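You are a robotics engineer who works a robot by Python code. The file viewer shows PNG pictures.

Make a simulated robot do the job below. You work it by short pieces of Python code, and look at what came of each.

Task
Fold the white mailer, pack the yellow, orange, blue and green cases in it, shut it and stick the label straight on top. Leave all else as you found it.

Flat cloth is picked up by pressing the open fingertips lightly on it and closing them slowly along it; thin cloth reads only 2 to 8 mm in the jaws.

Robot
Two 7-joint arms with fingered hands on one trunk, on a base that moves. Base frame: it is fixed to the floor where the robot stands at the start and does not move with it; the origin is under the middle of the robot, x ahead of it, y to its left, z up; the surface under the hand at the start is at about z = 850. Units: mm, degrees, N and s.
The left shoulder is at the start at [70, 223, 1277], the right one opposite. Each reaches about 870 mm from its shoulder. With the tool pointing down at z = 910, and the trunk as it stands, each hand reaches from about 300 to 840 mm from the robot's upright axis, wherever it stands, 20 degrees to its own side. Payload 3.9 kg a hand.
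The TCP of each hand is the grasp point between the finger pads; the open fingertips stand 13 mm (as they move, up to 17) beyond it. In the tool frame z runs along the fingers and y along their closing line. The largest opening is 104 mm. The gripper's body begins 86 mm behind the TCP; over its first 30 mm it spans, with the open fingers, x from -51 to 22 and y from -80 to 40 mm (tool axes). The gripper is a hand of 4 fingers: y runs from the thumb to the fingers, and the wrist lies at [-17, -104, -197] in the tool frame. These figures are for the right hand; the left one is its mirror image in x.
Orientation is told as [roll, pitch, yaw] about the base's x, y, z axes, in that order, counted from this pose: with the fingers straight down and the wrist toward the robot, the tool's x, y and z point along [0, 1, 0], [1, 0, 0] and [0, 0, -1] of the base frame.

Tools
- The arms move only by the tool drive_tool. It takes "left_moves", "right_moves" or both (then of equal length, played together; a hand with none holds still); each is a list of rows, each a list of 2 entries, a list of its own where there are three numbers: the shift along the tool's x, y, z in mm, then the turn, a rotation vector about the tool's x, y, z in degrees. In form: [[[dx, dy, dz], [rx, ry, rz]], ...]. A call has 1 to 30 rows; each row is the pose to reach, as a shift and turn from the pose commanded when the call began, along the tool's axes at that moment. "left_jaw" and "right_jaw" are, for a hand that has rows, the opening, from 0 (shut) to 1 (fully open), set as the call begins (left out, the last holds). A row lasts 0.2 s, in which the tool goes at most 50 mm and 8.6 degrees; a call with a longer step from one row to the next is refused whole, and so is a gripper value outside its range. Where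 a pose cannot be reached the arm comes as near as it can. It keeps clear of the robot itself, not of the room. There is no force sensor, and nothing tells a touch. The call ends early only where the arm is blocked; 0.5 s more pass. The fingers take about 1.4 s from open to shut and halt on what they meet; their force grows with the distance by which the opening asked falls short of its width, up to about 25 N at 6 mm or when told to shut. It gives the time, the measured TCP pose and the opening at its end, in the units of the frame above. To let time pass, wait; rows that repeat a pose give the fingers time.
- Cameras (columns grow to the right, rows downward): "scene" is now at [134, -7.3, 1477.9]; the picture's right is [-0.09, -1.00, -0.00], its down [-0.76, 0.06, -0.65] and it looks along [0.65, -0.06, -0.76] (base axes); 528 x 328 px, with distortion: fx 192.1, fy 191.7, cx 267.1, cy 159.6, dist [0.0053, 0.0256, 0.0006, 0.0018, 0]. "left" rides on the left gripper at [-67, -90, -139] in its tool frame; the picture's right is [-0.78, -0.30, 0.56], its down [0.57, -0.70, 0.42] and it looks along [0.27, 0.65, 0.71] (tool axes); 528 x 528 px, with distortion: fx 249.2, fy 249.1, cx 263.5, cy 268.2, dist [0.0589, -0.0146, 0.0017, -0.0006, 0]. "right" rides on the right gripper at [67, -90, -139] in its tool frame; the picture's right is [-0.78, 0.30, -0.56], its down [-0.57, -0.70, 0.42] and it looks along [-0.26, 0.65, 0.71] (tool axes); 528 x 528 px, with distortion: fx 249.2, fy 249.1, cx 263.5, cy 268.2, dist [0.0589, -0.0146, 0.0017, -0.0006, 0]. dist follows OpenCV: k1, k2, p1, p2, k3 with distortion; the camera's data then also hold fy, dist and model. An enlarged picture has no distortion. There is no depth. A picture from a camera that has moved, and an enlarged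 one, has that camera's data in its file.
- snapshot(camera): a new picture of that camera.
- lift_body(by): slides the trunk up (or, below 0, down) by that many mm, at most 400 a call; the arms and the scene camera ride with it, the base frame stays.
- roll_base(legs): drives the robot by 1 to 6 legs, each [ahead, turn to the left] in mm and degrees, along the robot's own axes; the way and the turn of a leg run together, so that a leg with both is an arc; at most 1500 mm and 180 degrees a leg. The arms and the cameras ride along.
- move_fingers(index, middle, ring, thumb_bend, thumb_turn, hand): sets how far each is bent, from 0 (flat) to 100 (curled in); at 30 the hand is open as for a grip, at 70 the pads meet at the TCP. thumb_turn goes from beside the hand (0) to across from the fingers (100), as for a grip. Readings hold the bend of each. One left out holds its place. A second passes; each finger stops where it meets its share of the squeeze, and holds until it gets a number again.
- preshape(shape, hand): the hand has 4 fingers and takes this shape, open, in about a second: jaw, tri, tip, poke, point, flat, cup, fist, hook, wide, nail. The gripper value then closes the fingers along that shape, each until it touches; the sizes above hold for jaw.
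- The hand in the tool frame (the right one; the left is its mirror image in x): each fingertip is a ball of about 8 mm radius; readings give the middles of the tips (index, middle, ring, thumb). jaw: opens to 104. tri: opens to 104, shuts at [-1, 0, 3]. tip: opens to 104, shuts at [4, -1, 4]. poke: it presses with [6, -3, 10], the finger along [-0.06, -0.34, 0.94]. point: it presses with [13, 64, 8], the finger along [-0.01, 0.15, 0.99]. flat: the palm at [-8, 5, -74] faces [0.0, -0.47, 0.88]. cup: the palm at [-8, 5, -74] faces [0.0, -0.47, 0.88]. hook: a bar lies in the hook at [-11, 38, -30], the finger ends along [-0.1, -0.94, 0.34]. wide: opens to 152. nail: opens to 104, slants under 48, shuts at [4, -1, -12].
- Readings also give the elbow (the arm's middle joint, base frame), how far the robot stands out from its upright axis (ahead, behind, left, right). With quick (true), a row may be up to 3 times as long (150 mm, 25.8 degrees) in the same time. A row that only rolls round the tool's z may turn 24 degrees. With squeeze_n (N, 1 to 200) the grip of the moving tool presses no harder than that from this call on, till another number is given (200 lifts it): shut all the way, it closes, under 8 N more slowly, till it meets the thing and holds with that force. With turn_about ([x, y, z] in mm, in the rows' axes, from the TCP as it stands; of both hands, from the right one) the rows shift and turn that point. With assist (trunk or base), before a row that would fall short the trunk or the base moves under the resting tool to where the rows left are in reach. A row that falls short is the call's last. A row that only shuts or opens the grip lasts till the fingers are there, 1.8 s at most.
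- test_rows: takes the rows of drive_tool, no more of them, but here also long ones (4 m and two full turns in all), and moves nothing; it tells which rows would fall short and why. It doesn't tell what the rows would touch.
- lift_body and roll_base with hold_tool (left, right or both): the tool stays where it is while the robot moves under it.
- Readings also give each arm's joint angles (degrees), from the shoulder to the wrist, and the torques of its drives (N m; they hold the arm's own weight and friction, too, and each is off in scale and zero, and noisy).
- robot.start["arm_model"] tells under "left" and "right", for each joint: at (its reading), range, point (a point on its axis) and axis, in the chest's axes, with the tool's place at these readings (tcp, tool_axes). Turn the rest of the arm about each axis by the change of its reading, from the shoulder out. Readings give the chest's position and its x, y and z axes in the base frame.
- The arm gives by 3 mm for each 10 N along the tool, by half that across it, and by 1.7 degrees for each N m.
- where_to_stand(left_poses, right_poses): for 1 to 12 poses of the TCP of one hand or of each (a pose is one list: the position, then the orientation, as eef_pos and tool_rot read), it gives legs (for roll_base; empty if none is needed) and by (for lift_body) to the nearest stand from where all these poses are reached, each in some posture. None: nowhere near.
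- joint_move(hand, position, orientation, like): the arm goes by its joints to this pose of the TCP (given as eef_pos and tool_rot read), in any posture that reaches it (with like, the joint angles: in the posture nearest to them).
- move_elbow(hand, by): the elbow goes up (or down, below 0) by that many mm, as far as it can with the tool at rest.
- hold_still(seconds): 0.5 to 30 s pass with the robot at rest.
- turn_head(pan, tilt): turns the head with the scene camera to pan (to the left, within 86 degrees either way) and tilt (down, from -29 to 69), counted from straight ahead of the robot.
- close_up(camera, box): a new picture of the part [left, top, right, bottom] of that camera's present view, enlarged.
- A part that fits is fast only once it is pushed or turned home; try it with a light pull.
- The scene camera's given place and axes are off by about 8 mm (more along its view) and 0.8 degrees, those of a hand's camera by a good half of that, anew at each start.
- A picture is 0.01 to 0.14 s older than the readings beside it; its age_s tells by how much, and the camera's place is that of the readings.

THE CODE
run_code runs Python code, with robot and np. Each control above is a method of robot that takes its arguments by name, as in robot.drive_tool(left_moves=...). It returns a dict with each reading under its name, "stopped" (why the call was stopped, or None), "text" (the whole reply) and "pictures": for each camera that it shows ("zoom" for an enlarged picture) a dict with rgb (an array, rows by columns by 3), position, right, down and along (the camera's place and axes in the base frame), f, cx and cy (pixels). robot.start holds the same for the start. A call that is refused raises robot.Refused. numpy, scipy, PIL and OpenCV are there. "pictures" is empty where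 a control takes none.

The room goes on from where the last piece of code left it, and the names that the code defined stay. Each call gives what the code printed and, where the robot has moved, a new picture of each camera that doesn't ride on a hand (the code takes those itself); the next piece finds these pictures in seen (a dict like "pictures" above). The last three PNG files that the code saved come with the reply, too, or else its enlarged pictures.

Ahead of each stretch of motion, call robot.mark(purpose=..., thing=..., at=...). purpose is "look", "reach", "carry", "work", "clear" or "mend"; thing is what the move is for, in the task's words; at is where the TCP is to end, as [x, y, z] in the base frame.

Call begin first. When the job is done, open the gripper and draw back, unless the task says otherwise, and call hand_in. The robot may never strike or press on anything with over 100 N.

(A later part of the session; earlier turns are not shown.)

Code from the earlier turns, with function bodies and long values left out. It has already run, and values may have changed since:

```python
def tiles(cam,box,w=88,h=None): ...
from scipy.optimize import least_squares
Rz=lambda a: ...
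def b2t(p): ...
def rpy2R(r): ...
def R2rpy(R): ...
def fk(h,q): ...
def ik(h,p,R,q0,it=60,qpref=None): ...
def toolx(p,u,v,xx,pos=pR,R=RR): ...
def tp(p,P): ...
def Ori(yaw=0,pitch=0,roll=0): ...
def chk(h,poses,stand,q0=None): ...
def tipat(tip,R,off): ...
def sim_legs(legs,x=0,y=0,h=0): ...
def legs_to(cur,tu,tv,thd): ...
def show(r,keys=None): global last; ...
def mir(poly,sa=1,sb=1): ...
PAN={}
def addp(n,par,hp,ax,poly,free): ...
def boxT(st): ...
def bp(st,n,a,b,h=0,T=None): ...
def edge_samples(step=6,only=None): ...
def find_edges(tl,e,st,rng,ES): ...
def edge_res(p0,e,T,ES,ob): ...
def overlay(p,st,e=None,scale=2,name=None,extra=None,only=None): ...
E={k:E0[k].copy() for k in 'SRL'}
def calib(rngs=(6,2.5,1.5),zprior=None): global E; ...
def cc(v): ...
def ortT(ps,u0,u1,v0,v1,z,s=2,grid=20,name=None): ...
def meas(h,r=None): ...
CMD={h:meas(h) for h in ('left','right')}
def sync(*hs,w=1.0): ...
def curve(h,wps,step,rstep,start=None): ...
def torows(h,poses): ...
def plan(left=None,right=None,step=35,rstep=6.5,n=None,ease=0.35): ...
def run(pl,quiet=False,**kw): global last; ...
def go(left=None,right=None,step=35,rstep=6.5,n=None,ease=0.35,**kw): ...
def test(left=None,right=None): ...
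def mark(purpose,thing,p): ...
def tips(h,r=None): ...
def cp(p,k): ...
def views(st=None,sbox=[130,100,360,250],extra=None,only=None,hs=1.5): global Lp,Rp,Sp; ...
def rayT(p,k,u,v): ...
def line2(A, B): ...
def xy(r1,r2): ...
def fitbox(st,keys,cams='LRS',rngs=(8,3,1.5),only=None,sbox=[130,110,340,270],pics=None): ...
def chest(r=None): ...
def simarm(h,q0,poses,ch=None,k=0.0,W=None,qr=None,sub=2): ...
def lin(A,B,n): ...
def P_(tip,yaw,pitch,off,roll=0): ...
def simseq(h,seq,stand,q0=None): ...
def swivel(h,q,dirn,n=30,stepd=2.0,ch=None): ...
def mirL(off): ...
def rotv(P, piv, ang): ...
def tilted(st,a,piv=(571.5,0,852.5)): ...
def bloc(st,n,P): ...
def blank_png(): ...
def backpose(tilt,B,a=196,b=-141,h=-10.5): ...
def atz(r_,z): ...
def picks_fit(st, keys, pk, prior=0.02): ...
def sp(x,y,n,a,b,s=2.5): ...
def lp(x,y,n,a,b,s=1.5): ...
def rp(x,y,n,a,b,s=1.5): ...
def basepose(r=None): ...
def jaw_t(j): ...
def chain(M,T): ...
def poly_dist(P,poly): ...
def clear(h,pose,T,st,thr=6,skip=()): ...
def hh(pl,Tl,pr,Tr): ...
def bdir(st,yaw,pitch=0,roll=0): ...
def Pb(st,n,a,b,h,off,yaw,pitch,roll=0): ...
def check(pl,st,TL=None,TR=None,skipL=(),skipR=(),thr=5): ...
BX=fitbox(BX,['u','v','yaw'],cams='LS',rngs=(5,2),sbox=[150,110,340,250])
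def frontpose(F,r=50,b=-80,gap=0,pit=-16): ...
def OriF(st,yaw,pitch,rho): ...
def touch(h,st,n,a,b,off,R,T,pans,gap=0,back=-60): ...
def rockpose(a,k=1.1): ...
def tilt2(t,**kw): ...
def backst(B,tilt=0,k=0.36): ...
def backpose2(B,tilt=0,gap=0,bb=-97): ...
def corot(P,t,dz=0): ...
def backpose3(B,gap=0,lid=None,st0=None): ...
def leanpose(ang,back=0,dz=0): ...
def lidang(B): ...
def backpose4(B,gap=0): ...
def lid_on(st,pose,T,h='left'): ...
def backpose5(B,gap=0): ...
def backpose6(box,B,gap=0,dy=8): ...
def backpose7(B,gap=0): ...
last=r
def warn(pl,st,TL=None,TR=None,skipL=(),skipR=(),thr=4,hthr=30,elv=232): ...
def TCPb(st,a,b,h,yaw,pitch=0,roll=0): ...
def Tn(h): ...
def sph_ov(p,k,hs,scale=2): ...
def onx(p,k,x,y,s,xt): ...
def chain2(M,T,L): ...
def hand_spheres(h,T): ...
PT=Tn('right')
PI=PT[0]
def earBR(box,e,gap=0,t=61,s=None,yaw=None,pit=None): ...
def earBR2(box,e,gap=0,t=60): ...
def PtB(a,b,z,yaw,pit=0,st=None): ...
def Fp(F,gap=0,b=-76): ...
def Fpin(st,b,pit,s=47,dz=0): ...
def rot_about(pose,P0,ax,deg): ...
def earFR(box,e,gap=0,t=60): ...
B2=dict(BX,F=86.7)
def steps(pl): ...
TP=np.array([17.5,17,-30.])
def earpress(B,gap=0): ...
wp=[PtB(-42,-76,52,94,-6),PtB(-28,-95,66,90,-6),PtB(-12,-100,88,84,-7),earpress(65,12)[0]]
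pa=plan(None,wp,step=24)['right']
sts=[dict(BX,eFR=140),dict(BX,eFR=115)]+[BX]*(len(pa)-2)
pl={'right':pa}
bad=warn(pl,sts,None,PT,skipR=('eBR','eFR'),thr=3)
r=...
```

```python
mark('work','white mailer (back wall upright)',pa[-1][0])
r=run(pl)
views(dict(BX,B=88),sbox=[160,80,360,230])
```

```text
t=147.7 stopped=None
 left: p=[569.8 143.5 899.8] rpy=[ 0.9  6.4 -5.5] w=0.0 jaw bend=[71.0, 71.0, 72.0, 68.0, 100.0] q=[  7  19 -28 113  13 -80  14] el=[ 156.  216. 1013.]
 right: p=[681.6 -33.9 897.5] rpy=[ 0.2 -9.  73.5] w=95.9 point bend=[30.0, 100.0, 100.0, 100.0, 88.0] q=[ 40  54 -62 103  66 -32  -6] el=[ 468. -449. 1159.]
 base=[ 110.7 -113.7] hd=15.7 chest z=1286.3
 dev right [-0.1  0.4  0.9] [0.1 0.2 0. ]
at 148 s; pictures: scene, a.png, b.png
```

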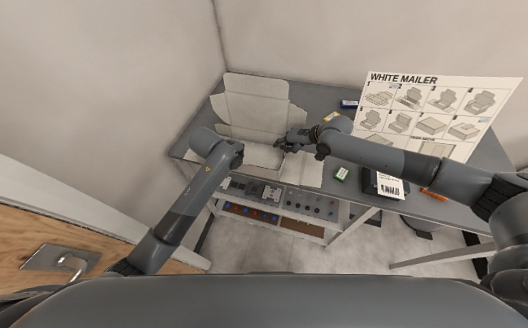

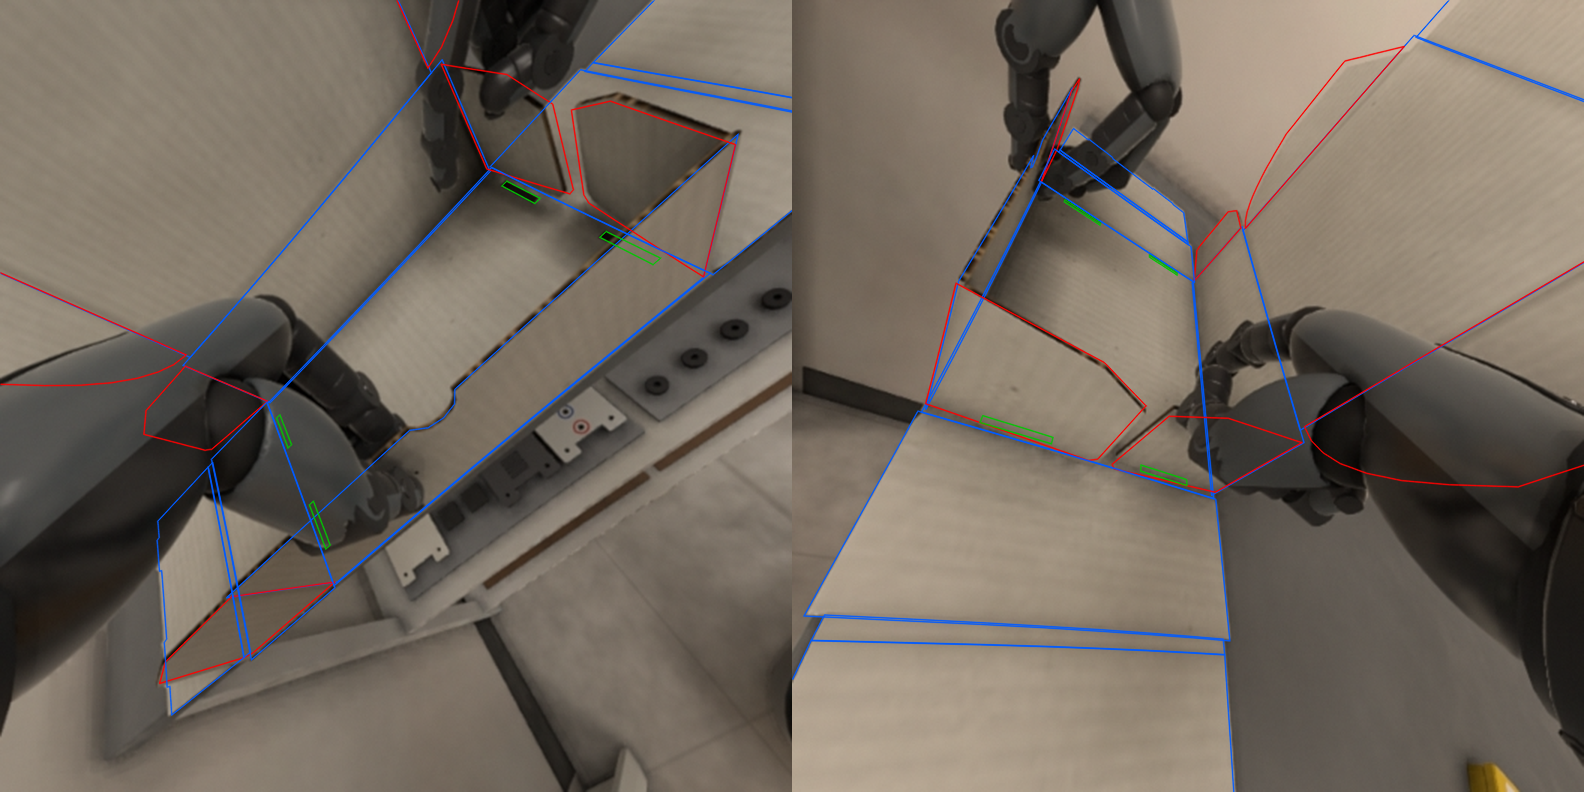

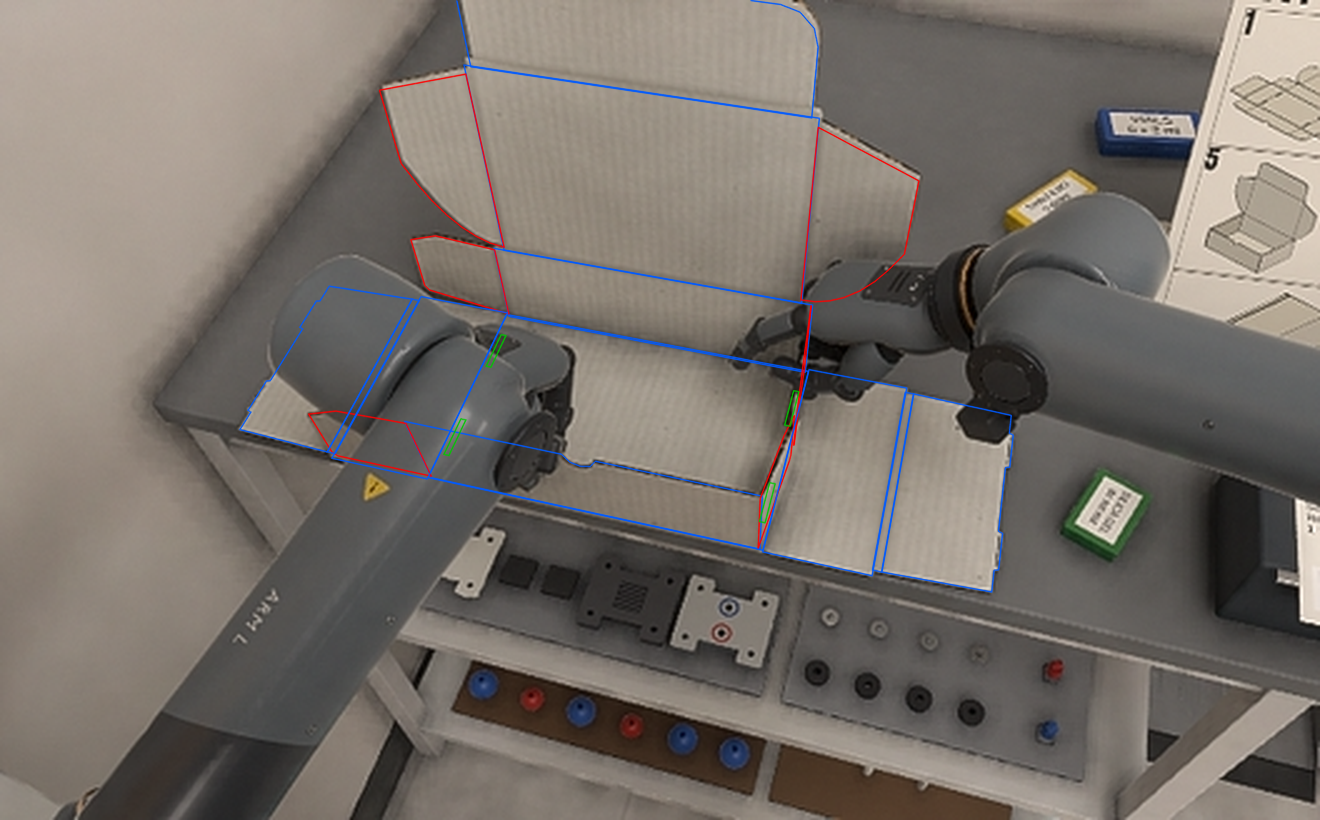

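```python
BX.update(B=77,eFR=84.5)
BO=dict(BX,u=BX['u']-36)
def sidelift(box,phi,gap=0):
    bend=min(3,phi/3); st=dict(box,oR=phi,sR=bend,iR=bend,eFR=max(box['eFR'],min(90,phi+3)),eBR=max(box['eBR'],min(90,phi+3)))
    R=bdir(st,np.interp(phi,[0,10,45,80],[35,38,66,90]),np.interp(phi,[0,12,45,80],[-41,-40,-28,-8]))
    return touch('right',st,'iR',np.interp(phi,[0,10,45,80],[-60,-58,-42,-23]),np.interp(phi,[0,45,80],[-252,-255,-258]),PI,R,PT,('iR','oR','sR'),gap,back=-60)+(st,)
for phi in (0,8,16,24,32,40,50,60,70,80,86):
    p,c,s=sidelift(BO,phi); print(phi,c,p[0].round(),bloc(s,'base',p[0]+p[1]@PI).round(),clear('right',p,PT,s,6))
u0=sidelift(BO,0,7)[0]; R0_=u0[1]; fdir=R0_@np.array([0,.34,.94])
u1=(u0[0]+Rz(35)@[-42,0,0]+[0,0,2],R0_)
u2=(u1[0]+[4,8,62],bdir(BX,42,-32))
wp=[earpress(80,1)[0],earpress(74,8)[0],PtB(25,-130,112,66,-12),PtB(-70,-225,95,52,-22),u2,u1,u0]
pa=plan(None,wp,step=36)['right']; n=len(pa)
hO=(CMD['left'][0]+[-36,0,3.0],CMD['left'][1]); hU=(CMD['left'][0]+[0,0,3.5],CMD['left'][1])
k0=7; pls=[CMD['left']]*(k0-1)+[hU]+lin(hU,hO,4); pls+=[hO]*(n-len(pls))
sts=[dict(BX,u=BX['u']+p[0][0]-CMD['left'][0][0],B=85 if i==0 else 77) for i,p in enumerate(pls)]
pl={'left':pls,'right':pa}; bad=warn(pl,sts,None,PT,skipL=('F',),thr=3); steps(pl)
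print([bloc(s,'base',p+R@PI).round().tolist()[0] for (p,R),s in zip(pa,sts)])
test(pls,pa)
```

```text
0 iR:idx2 [ 531. -184.  786.] [[ -60. -252.  -31.]] {'iR': 'idx2:0', 'table': 'idx3:4'}
8 iR:idx2 [ 534. -190.  813.] [[ -58. -257.   -5.]] {'iR': 'idx2:0', 'table': 'idx3:2'}
16 iR:idx2 [ 540. -192.  836.] [[ -55. -256.   17.]] {'iR': 'idx2:0'}
24 iR:idx2 [ 547. -190.  862.] [[ -52. -250.   40.]] {'iR': 'idx2:0'}
32 iR:idx2 [ 555. -185.  885.] [[ -48. -242.   60.]] {'iR': 'idx2:0'}
40 iR:idx2 [ 564. -176.  906.] [[ -44. -230.   78.]] {'iR': 'idx2:0'}
50 iR:idx2 [ 574. -161.  930.] [[ -39. -213.   98.]] {'iR': 'idx2:0'}
60 iR:idx2 [ 585. -144.  951.] [[ -34. -194.  113.]] {'iR': 'idx2:0'}
70 iR:idx2 [ 597. -123.  968.] [[ -28. -172.  125.]] {'iR': 'idx2:0'}
80 iR:idx3 [609. -99. 982.] [[ -23. -149.  132.]] {'iR': 'idx3:0'}
86 iR:idx3 [608. -85. 984.] [[ -23. -135.  134.]] {'iR': 'idx3:0'}
 row 0 L {} R {'dR': 'palm:-5'} idx1-idx2:126
left q [  2.  23. -29. 120.  13. -79.  16.] el [ 121.  227. 1016.] max v 227 err 0 rows 15
right q [-36.  19. -23.  98.  -5.  20.   9.] el [ 104. -421. 1050.] max v -421 err 0 rows 15
left max step 9.0 0.0
right max step 38.8 5.5
[[50.0, -85.0, 64.0], [50.0, -91.0, 85.0], [37.0, -113.0, 105.0], [20.0, -137.0, 113.0], [-1.0, -161.0, 112.0], [-26.0, -187.0, 108.0], [-52.0, -210.0, 102.0], [-65.0, -228.0, 93.0], [-79.0, -241.0, 74.0], [-90.0, -251.0, 46.0], [-91.0, -260.0, 18.0], [-93.0, -268.0, -14.0], [-95.0, -274.0, -37.0], [-84.0, -268.0, -39.0], [-60.0, -252.0, -40.0]]
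every row is in reach
left fingertips at the last pose, as now bent (base frame): [[552.0, -30.0, 896.0], [558.0, -13.0, 897.0], [564.0, 4.0, 901.0], [542.0, -18.0, 900.0]]
right fingertips at the last pose, as now bent (base frame): [[492.0, -307.0, 819.0], [416.0, -359.0, 815.0], [417.0, -378.0, 817.0], [451.0, -316.0, 817.0]]
at 148 s; pictures: scene
```

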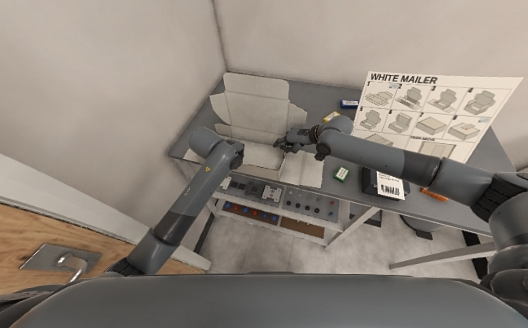

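```python
def sidelift(box,phi,gap=0):
    bend=min(3,phi/3); st=dict(box,oR=phi,sR=bend,iR=bend,eFR=max(box['eFR'],min(90,phi+3)),eBR=max(box['eBR'],min(90,phi+3)))
    R=bdir(st,np.interp(phi,[0,10,45,80],[35,38,66,90]),np.interp(phi,[0,12,45,80],[-41,-40,-28,-8]))
    return touch('right',st,'iR',np.interp(phi,[0,8,16,45,80],[-65,-64,-58,-42,-23]),np.interp(phi,[0,45,80],[-250,-253,-258]),PI,R,PT,('iR','oR','sR'),gap,back=-60)+(st,)
u0=sidelift(BO,0,6)[0]; R0_=u0[1]
u1=(u0[0]+Rz(35)@[-34,0,0]+[0,0,8],R0_)
u2=(u1[0]+[2,8,56],bdir(BX,42,-32))
wp=[earpress(80,1)[0],earpress(74,8)[0],PtB(25,-130,112,66,-12),PtB(-70,-225,95,52,-22),u2,u1,u0]
pa=plan(None,wp,step=36)['right']; n=len(pa)
k0=6; pls=[CMD['left']]*(k0-1)+[hU]+lin(hU,hO,4); pls+=[hO]*(n-len(pls))
sts=[dict(BX,u=BX['u']+p[0][0]-CMD['left'][0][0],B=80 if i==0 else 77) for i,p in enumerate(pls)]
pl={'left':pls,'right':pa}; bad=warn(pl,sts,None,PT,skipL=('F',),thr=3); steps(pl)
if not bad:
    mark('reach','white mailer (right side wall)',u0[0])
    r=run(pl)
    views(BO,sbox=[160,80,360,230])
```

```text
left q [  2.  23. -29. 120.  13. -79.  16.] el [ 121.  227. 1016.] max v 227 err 0 rows 15
right q [-37.  19. -23. 100.  -6.  19.   9.] el [  97. -420. 1053.] max v -420 err 0 rows 15
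left max step 9.0 0.0
right max step 38.2 5.2
t=152.0 stopped=None
 left: p=[532.1 143.  899.3] rpy=[ 0.9  6.2 -5.6] w=0.0 jaw bend=[71.0, 71.0, 72.0, 68.0, 100.0] q=[  1  21 -28 119  12 -80  14] el=[ 121.  213. 1013.]
 right: p=[ 523.9 -179.4  796.3] rpy=[  0.4 -45.1  36.7] w=0.0 point bend=[19.0, 100.0, 100.0, 99.0, 88.0] q=[-37  20 -24 100  -2  23   6] el=[  98. -428. 1054.]
 base=[ 110.7 -113.7] hd=15.7 chest z=1285.6
 dev left [ 0.3 -0.8 -0.8] [ 0.1 -0.4  0.3]
 dev right [-2.   2.2 13.6] [ 2.7 -3.1  0.5]
at 152 s; pictures: scene, a.png, b.png
```

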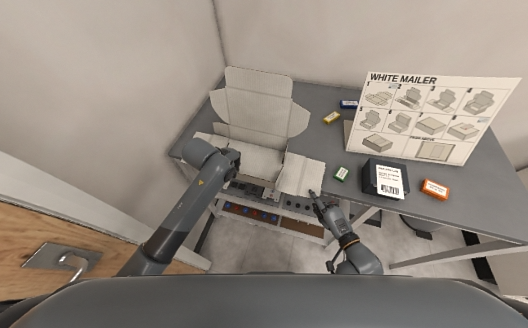

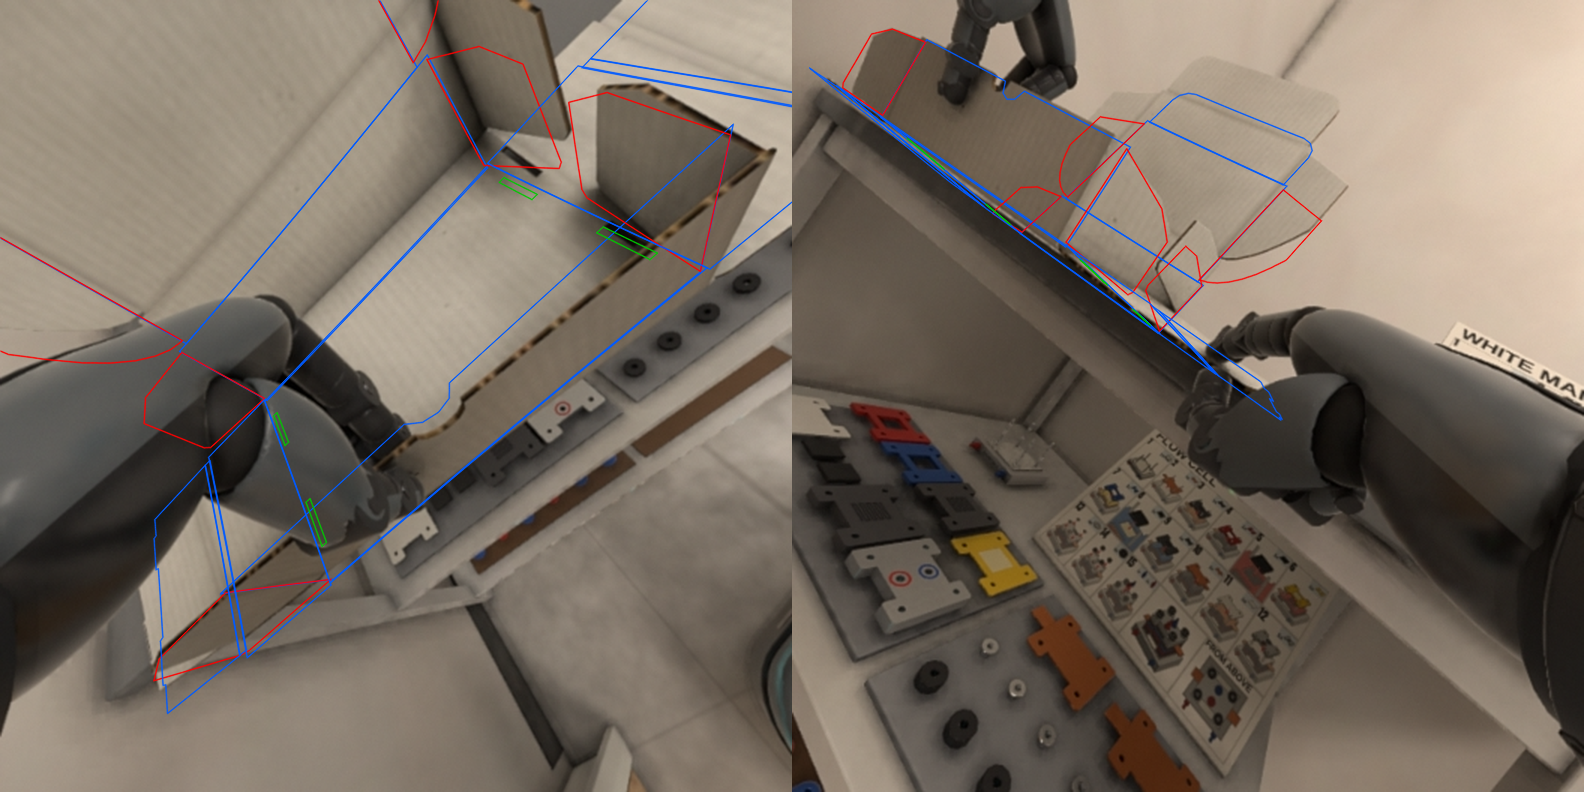

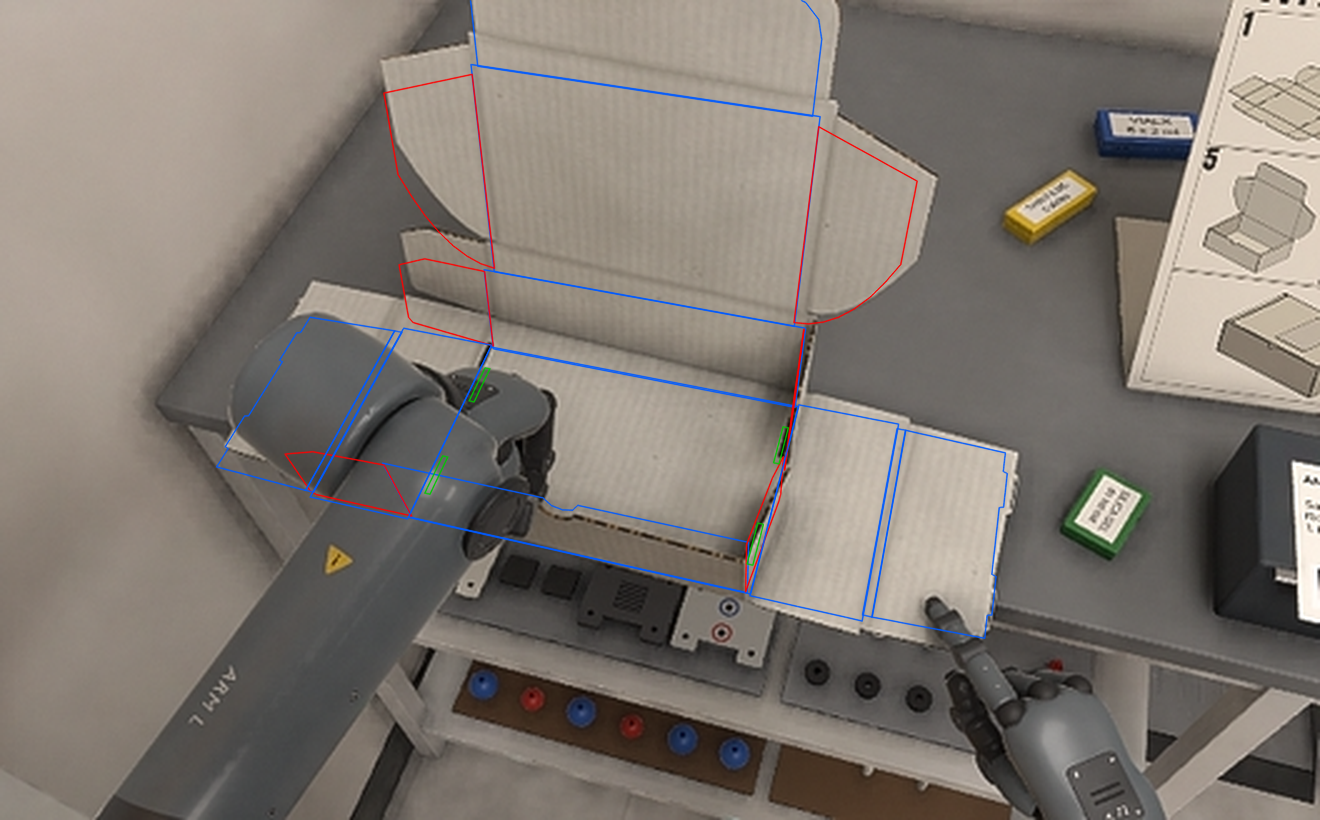

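```python
s1=picks_fit(dict(BO,pitch=-8,F=88,oR=0),['u','v','yaw','F','B','roll','pitch','z','oR'],[sp(313,281,'iL',75,277),sp(988,638,'iR',-75,-277),sp(1018,453,'iR',75,-277),lp(522,161,'base',42.5,-118),sp(745,561,'F',-154,-121),lp(773,152,'F',-154,-121),sp(382,61,'dL',282,178),sp(937,177,'dR',282,-178),lp(155,662,'eFL',-137,197),sp(403,233,'eBL',137,197),rp(1347,186,'dR',282,-178),rp(873,37,'eFL',-137,197),sp(810,392,'oR',82,-123)])
print(tips('right').round(1), last['right_fingertips'], last['right_joint torques']); print(bloc(s1,'iR',tips('right')).round(1)); print(bloc(s1,'F',tips('left')).round(1), last['left_fingertips'])
views(s1,sbox=[160,80,360,230])
```

```text
{'u': 615.7, 'v': 106.6, 'yaw': -1.2, 'F': 90.8, 'B': 71.4, 'roll': 0.9, 'pitch': -10.4, 'z': 866.2, 'oR': -0.4} [ 1.1 12.5  1.6  1.1  1.   0.9  0.7  0.2  2.6  0.3  1.7  3.1  1.2]
[[ 554.5 -139.3  853.7]
 [ 495.1 -214.8  830.5]
 [ 502.  -233.6  832.5]
 [ 514.8 -163.8  836.1]] [[14.0, 74.9, -6.1], [-10.7, -7.0, -55.6], [-29.9, -9.6, -61.1], [18.2, 29.6, -26.5]] [-4.64, 3.69, 1.85, -2.53, -0.19, -4.55, -0.34]
[[ -56.7 -243.8    2.2]
 [-116.9 -319.8   -8.4]
 [-109.4 -338.2   -7.4]
 [ -97.8 -269.    -7.4]]
[[-123.2   27.9    5.5]
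 [-122.7   45.3    7. ]
 [-126.9   64.5    5.5]
 [-127.7   36.1   -8.3]] [[-6.8, 4.3, 3.9], [10.9, 4.5, 4.1], [30.1, 0.3, 0.6], [0.3, -11.0, 3.4]]
at 152 s; pictures: a.png, b.png
```

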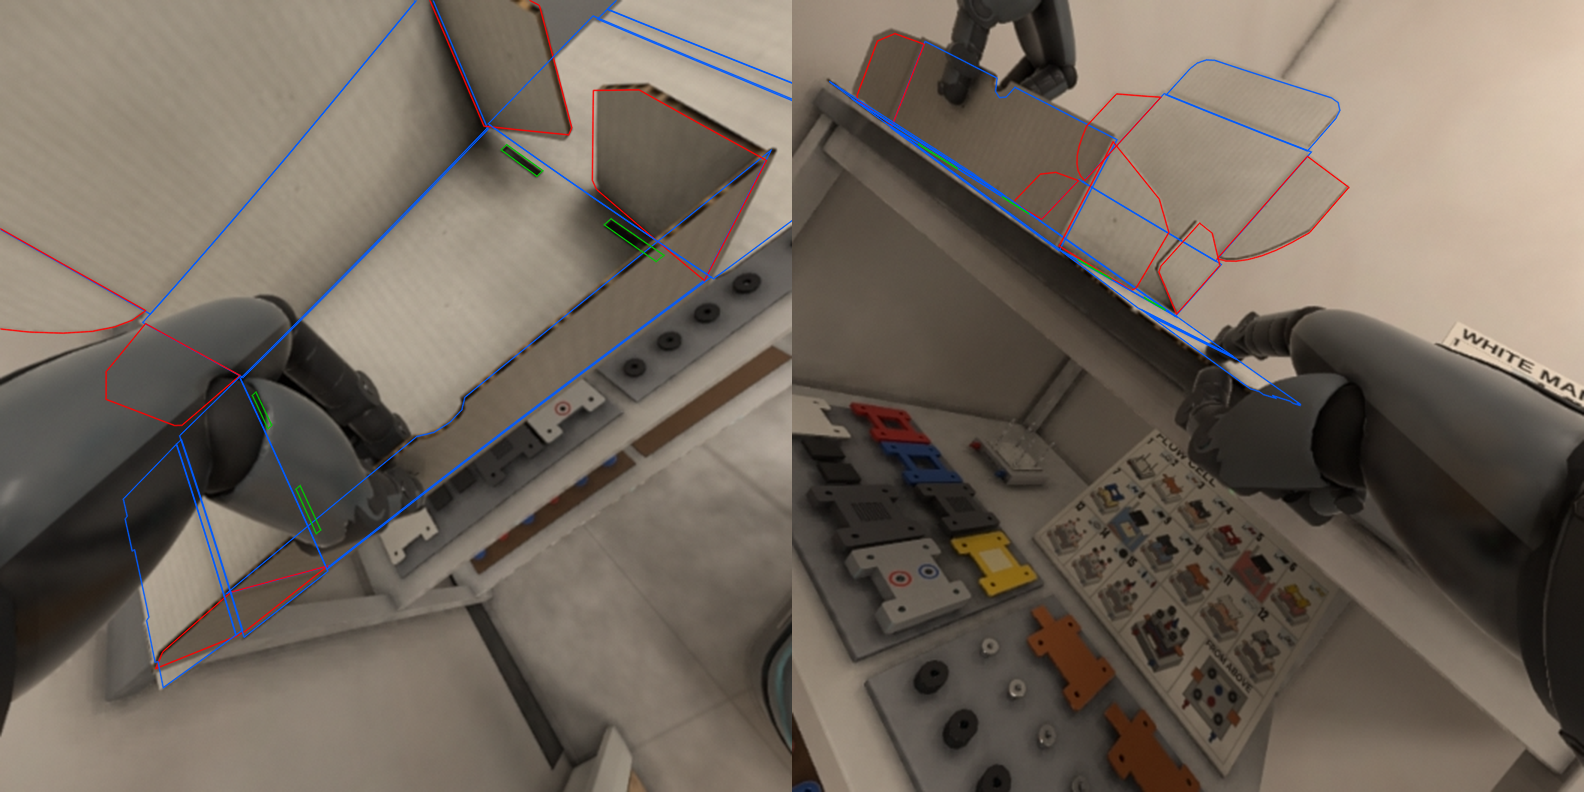

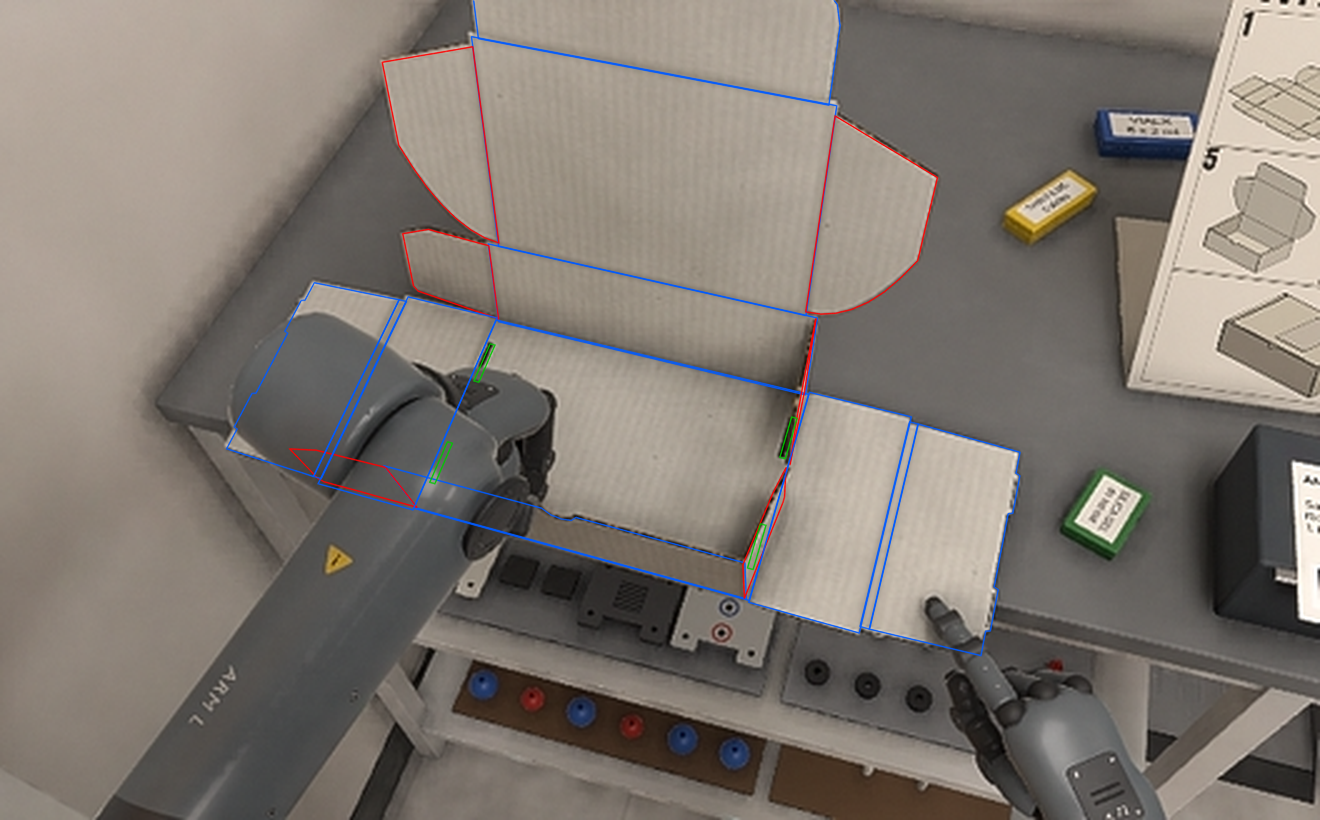

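```python
p0,R0_=CMD['right']
pa=[(p0+[0,0,14],R0_),(p0+[-1,0,28],R0_),(p0+[-4,-1,40],R0_),(p0+[-14,-4,52],R0_),(p0+[-32,-9,55],R0_),(p0+[-48,-13,46],R0_)]
print([(p+R@PI).round().tolist() for p,R in pa])
mark('mend','white mailer (right side wall)',pa[-1][0])
r=run({'right':pa})
views(dict(BO,yaw=-1),sbox=[160,80,360,230]); print(r['right_fingertips'],r['left_fingertips'])
```

```text
[[555.0, -145.0, 834.0], [554.0, -145.0, 848.0], [551.0, -146.0, 860.0], [541.0, -149.0, 872.0], [523.0, -154.0, 875.0], [507.0, -158.0, 866.0]]
t=153.7 stopped=None
 left: p=[535.9 145.3 899.7] rpy=[ 0.9  6.5 -5.7] w=0.0 jaw bend=[71.0, 71.0, 72.0, 68.0, 100.0] q=[  2  21 -28 120  12 -80  14] el=[ 126.  216. 1011.]
 right: p=[ 479.  -194.7  829.3] rpy=[  0.1 -41.   36.4] w=96.1 point bend=[35.0, 100.0, 100.0, 99.0, 87.0] q=[-49  23 -24 114  -5  18   6] el=[  52. -437. 1096.]
 base=[ 110.6 -113.7] hd=15.7 chest z=1286.3
 dev right [1.1 0.  0.6] [ 0.1  0.  -0. ]
[[12.0, 55.1, 2.2], [-10.7, -7.0, -55.6], [-29.9, -9.6, -61.1], [18.6, 29.1, -25.9]] [[-6.6, 3.2, 4.2], [10.7, 2.9, 3.8], [29.6, 1.5, 0.9], [-1.2, -10.6, 1.8]]
at 154 s; pictures: scene, a.png, b.png
```

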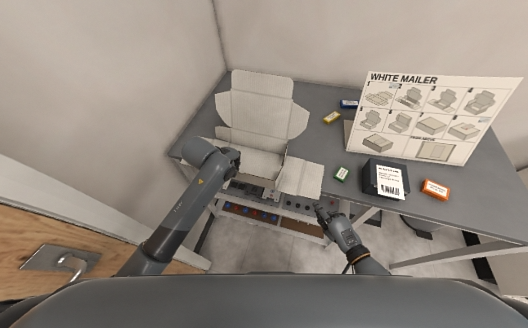

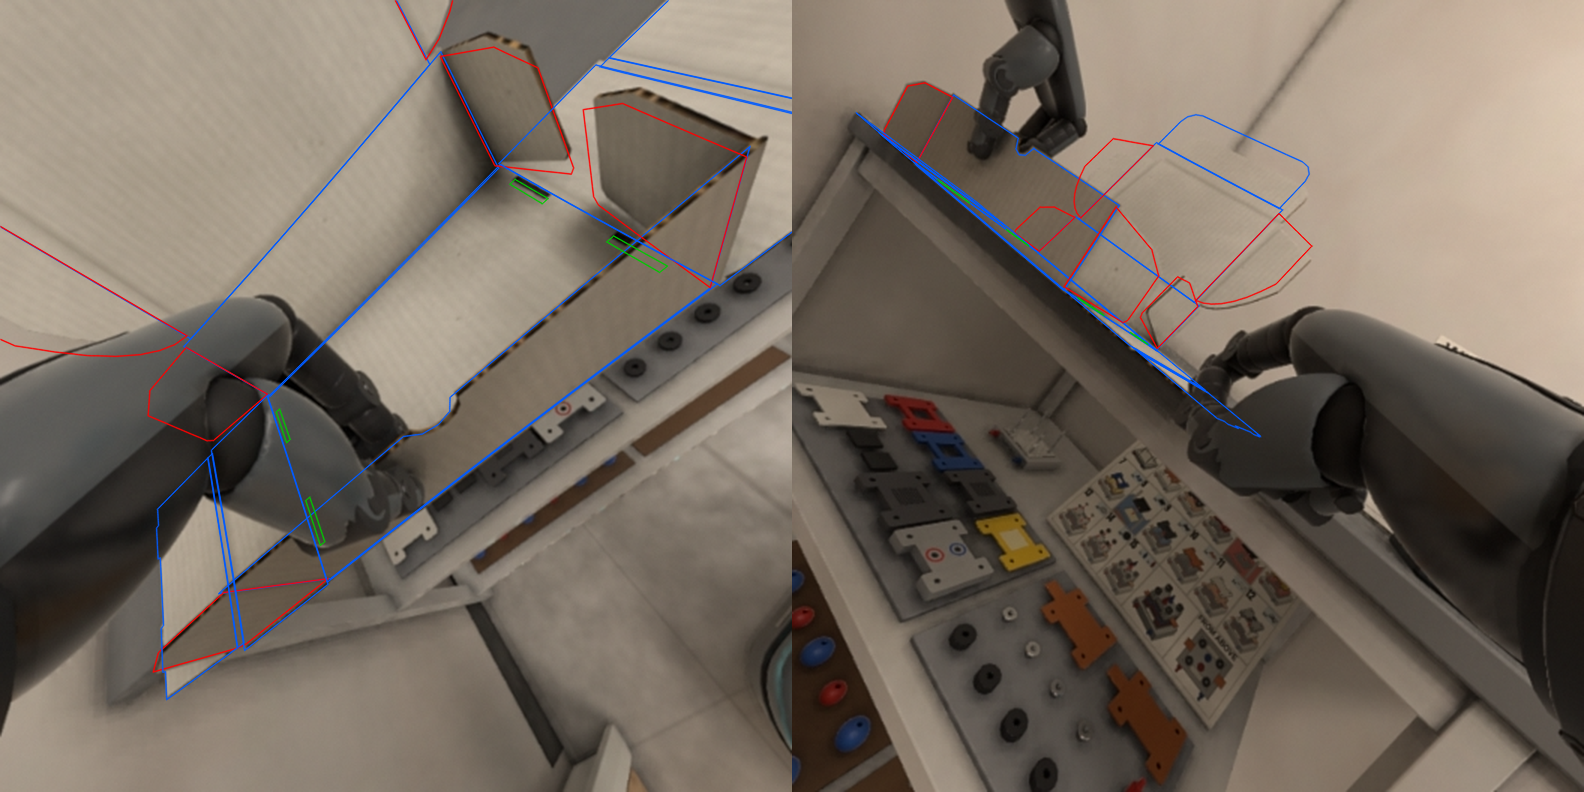

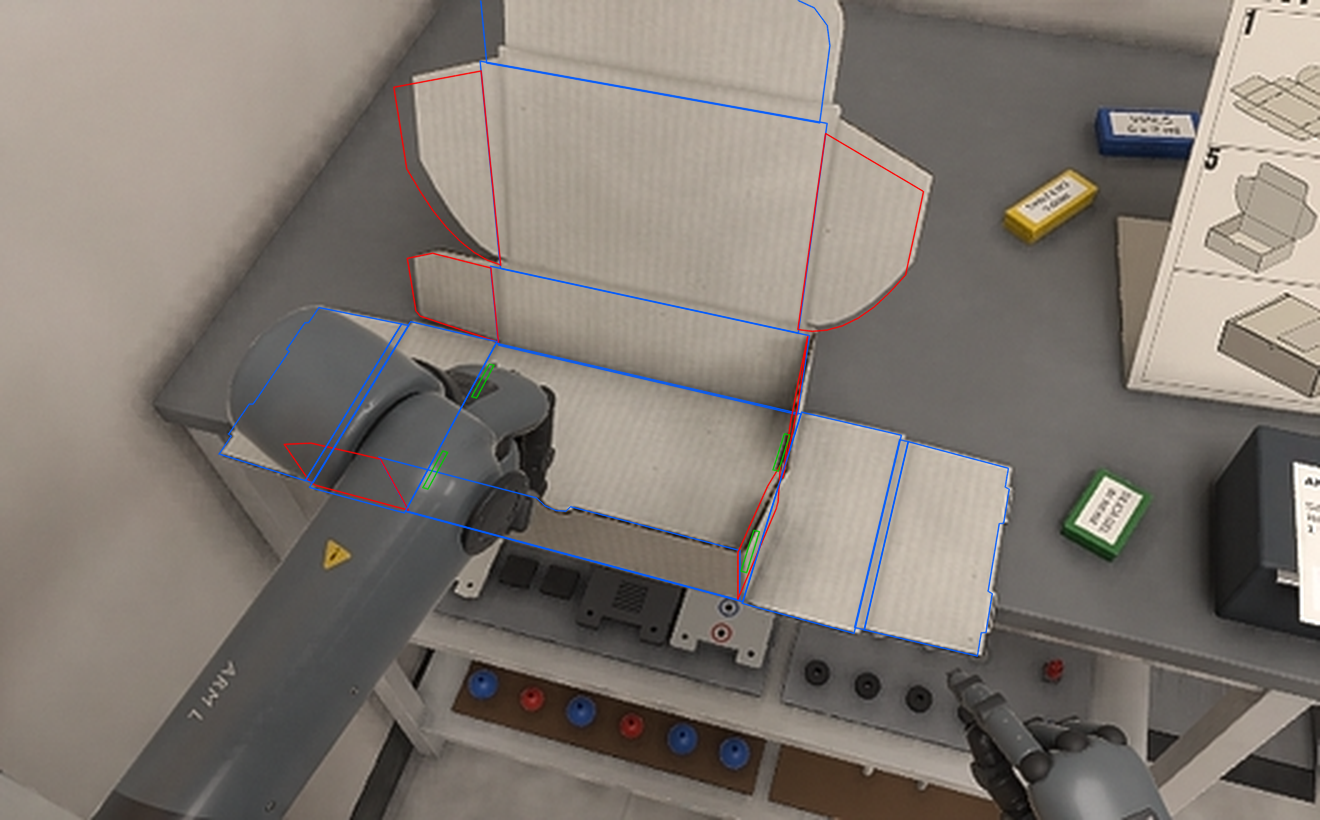

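```python
def fitbox(st,keys,cams='LRS',rngs=(4,2,1.5),only=None,sbox=[150,70,330,230],lim=7,wrap=None):
    ES_=edge_samples(6,only); V=[]
    for k in cams:
        if k=='S': V.append((k,tiles('scene',sbox,w=110)))
        else: V.append((k,tiles({'L':'left','R':'right'}[k],[0,0,520,520],w=268)))
    st=dict(st); xs=np.array([st.get(k,0) for k in keys],float)
    for rng in rngs:
        OB=[find_edges(t,E[k],st,rng,ES_) for k,t in V]; x0=np.array([st.get(k,0) for k in keys],float)
        def f(x):
            T=boxT(dict(st,**dict(zip(keys,x)))); s=rng/4
            q=np.concatenate([edge_res(t[0],E[k],T,ES_,ob) for (k,t),ob in zip(V,OB)])
            return np.concatenate([np.sign(q)*np.sqrt(np.log1p((q/s)**2))*s,(x-xs)*0.08])
        s=least_squares(f,x0,bounds=(xs-lim-1e-3,xs+lim+1e-3)); st.update(dict(zip(keys,s.x)))
    print({k:round(float(st[k]),1) for k in keys},[len(o) for o in OB],np.median(abs(s.fun)).round(2))
    return st
s1=picks_fit(dict(BO,yaw=-1,B=71),['u','v','yaw','F','B','roll','pitch','z'],[sp(221,453,'iL',-75,277),sp(981,656,'iR',-75,-277),sp(1012,467,'iR',75,-277),lp(533,186,'base',42.5,-118),sp(742,550,'F',-154,-121),lp(765,138,'F',-154,-121),sp(413,77,'dL',282,178),sp(934,177,'dR',282,-178),lp(157,655,'eFL',-137,197),sp(414,256,'eBL',137,197),rp(1310,261,'dR',282,-178),rp(907,86,'eFL',-137,197),sp(804,411,'oR',82,-123)])
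s1=fitbox(s1,['u','v','yaw','B','F','roll','pitch','z','eFR','eBR','lid'])
views(s1,sbox=[160,80,360,230])
print(bloc(s1,'iR',tips('right')).round(1))
```

```text
{'u': 614.7, 'v': 107.7, 'yaw': -1.0, 'F': 86.4, 'B': 71.4, 'roll': -0.1, 'pitch': 0.4, 'z': 854.2} [1.1 0.2 0.8 1.5 1.1 1.2 0.1 1.5 5.8 0.8 0.8 1.4 0.7]
{'u': 613.8, 'v': 107.6, 'yaw': -1.0, 'B': 71.4, 'F': 89.9, 'roll': 0.0, 'pitch': 0.2, 'z': 855.4, 'eFR': 83.9, 'eBR': 85.0, 'lid': 0.8} [43, 45, 189] 0.17
[[-101.2 -265.4    8. ]
 [-154.  -334.1   10.7]
 [-146.8 -352.5   13.1]
 [-135.  -283.1   12.1]]
at 154 s; pictures: a.png, b.png
```

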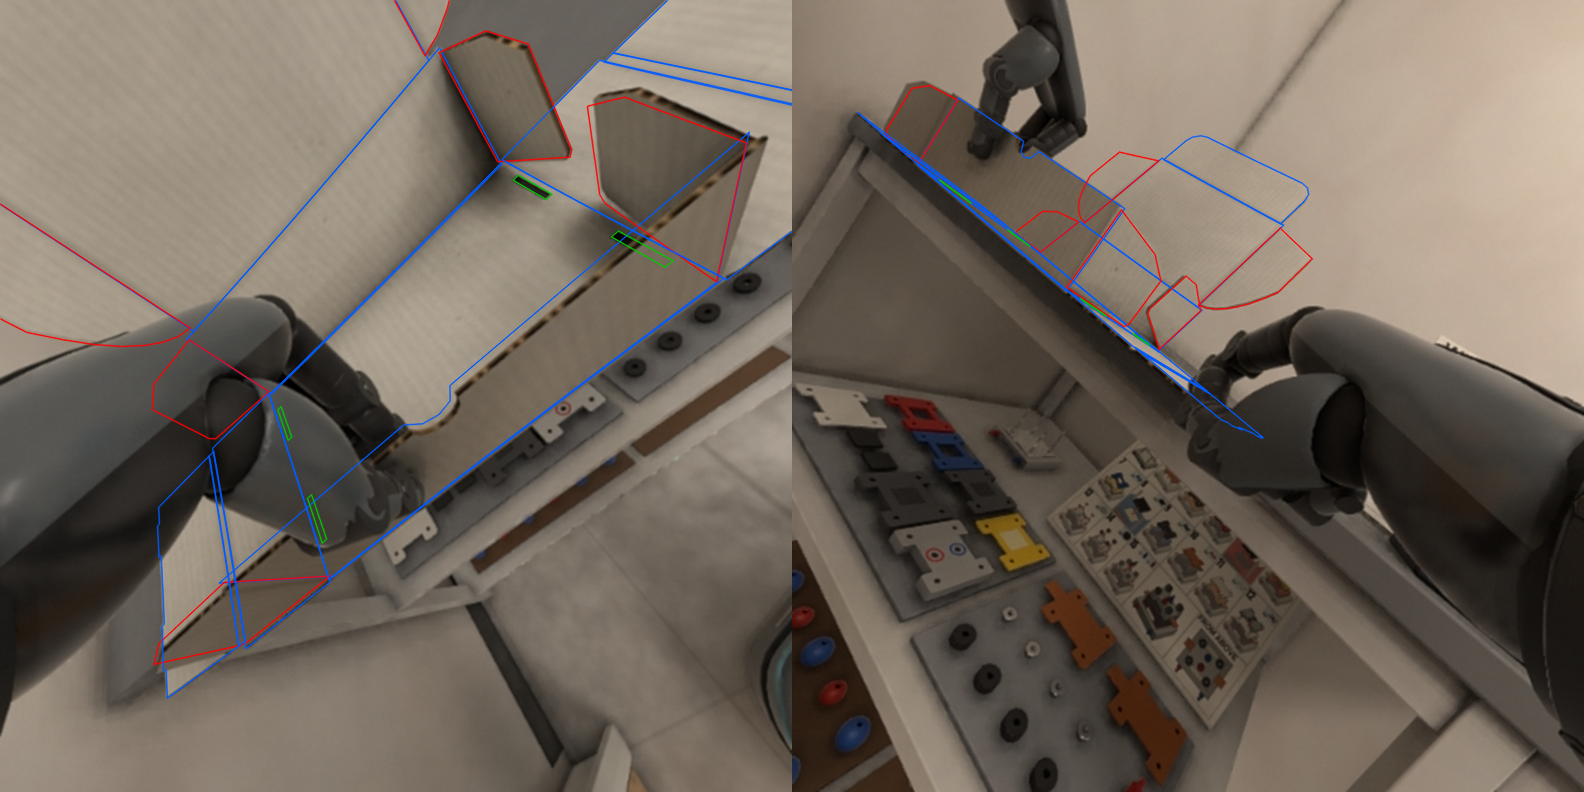

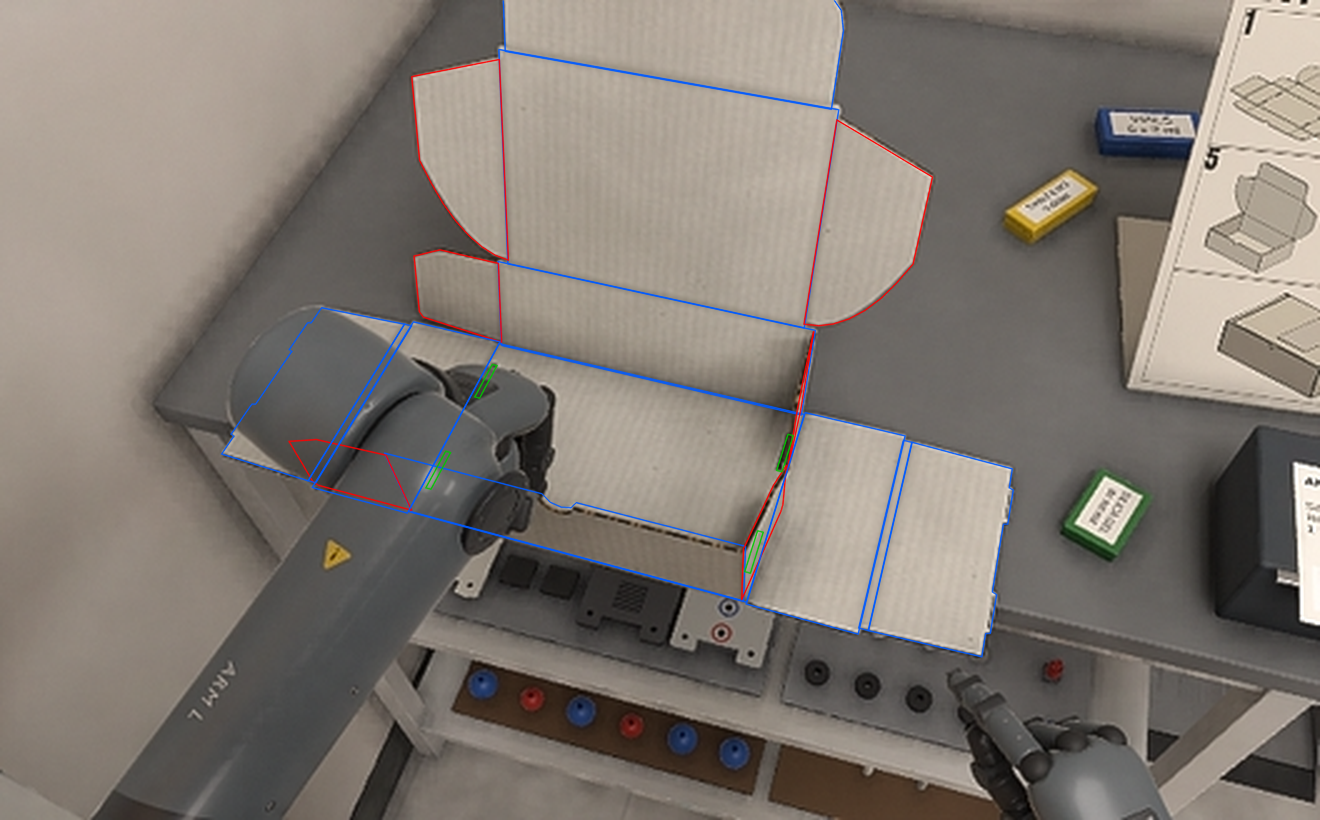

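```python
BX.update(u=614.,v=107.6,yaw=-1.0,F=86.4,B=71.4,eFR=84,eBR=85)
PT=Tn('right'); PI=PT[0]
u0=sidelift(BX,0,5)[0]; R0_=u0[1]; t0=u0[0]+R0_@PI; tn=meas('right')[0]+meas('right')[1]@PI
d1=(tipat([tn[0]+1,tn[1]+2,t0[2]+12],R0_,PI),R0_); d2=(tipat([tn[0]+14,tn[1]+7,t0[2]],R0_,PI),R0_)
pa=plan(None,[d1,d2,u0],step=22,ease=0.1)['right']; n0=len(pa); sts=[BX]*n0
for phi in (3,9,16,23,30,37,44,51,58,65,72,79,85):
    p,c,s=sidelift(BX,phi); pa.append(p); sts.append(s)
hP=(CMD['left'][0]+[0,0,-1.8],CMD['left'][1])
pl={'left':[CMD['left']]*(n0-1)+[hP]*(len(pa)-n0+1),'right':pa}
bad=warn(pl,sts[:n0]+[dict(s,oR=s['oR']+3) for s in sts[n0:]],None,PT,skipL=('F',),thr=3); steps(pl)
print([bloc(BX,'base',p+R@PI).round().tolist()[0] for (p,R) in pa])
o=simarm('right',last['right_joint angles'],pa,k=0.01,sub=1); print([x[0].round().astype(int).tolist() for x in o[::2]])
```

```text
left q [  2.  24. -29. 120.  13. -79.  16.] el [ 121.  229. 1017.] max v 229 err 0 rows 17
right q [  96.   75. -130.  116.    2.   14.   72.] el [ 484. -462. 1375.] max v -409 err 0 rows 17
left max step 1.8 0.0
right max step 23.1 6.2
[[-102.0, -265.0, -11.0], [-99.0, -262.0, -28.0], [-83.0, -256.0, -35.0], [-65.0, -250.0, -35.0], [-65.0, -252.0, -19.0], [-63.0, -254.0, -0.0], [-58.0, -255.0, 14.0], [-54.0, -251.0, 33.0], [-50.0, -243.0, 52.0], [-46.0, -235.0, 69.0], [-43.0, -223.0, 84.0], [-39.0, -211.0, 97.0], [-35.0, -198.0, 109.0], [-31.0, -184.0, 118.0], [-27.0, -168.0, 126.0], [-24.0, -152.0, 131.0], [-23.0, -137.0, 134.0]]
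[[-48, 20, -24, 109, -5, 20, 5], [-43, 17, -24, 103, -3, 20, 3], [-41, 19, -24, 106, -3, 16, 5], [-39, 32, -24, 114, -2, 11, 13], [-31, 53, -27, 121, 2, 5, 24], [-16, 73, -36, 125, 8, 4, 33], [24, 89, -69, 127, 13, 4, 44], [81, 85, -120, 121, 4, 10, 63], [96, 75, -130, 116, 2, 14, 72]]
at 154 s; pictures: none, as the robot has not moved
```

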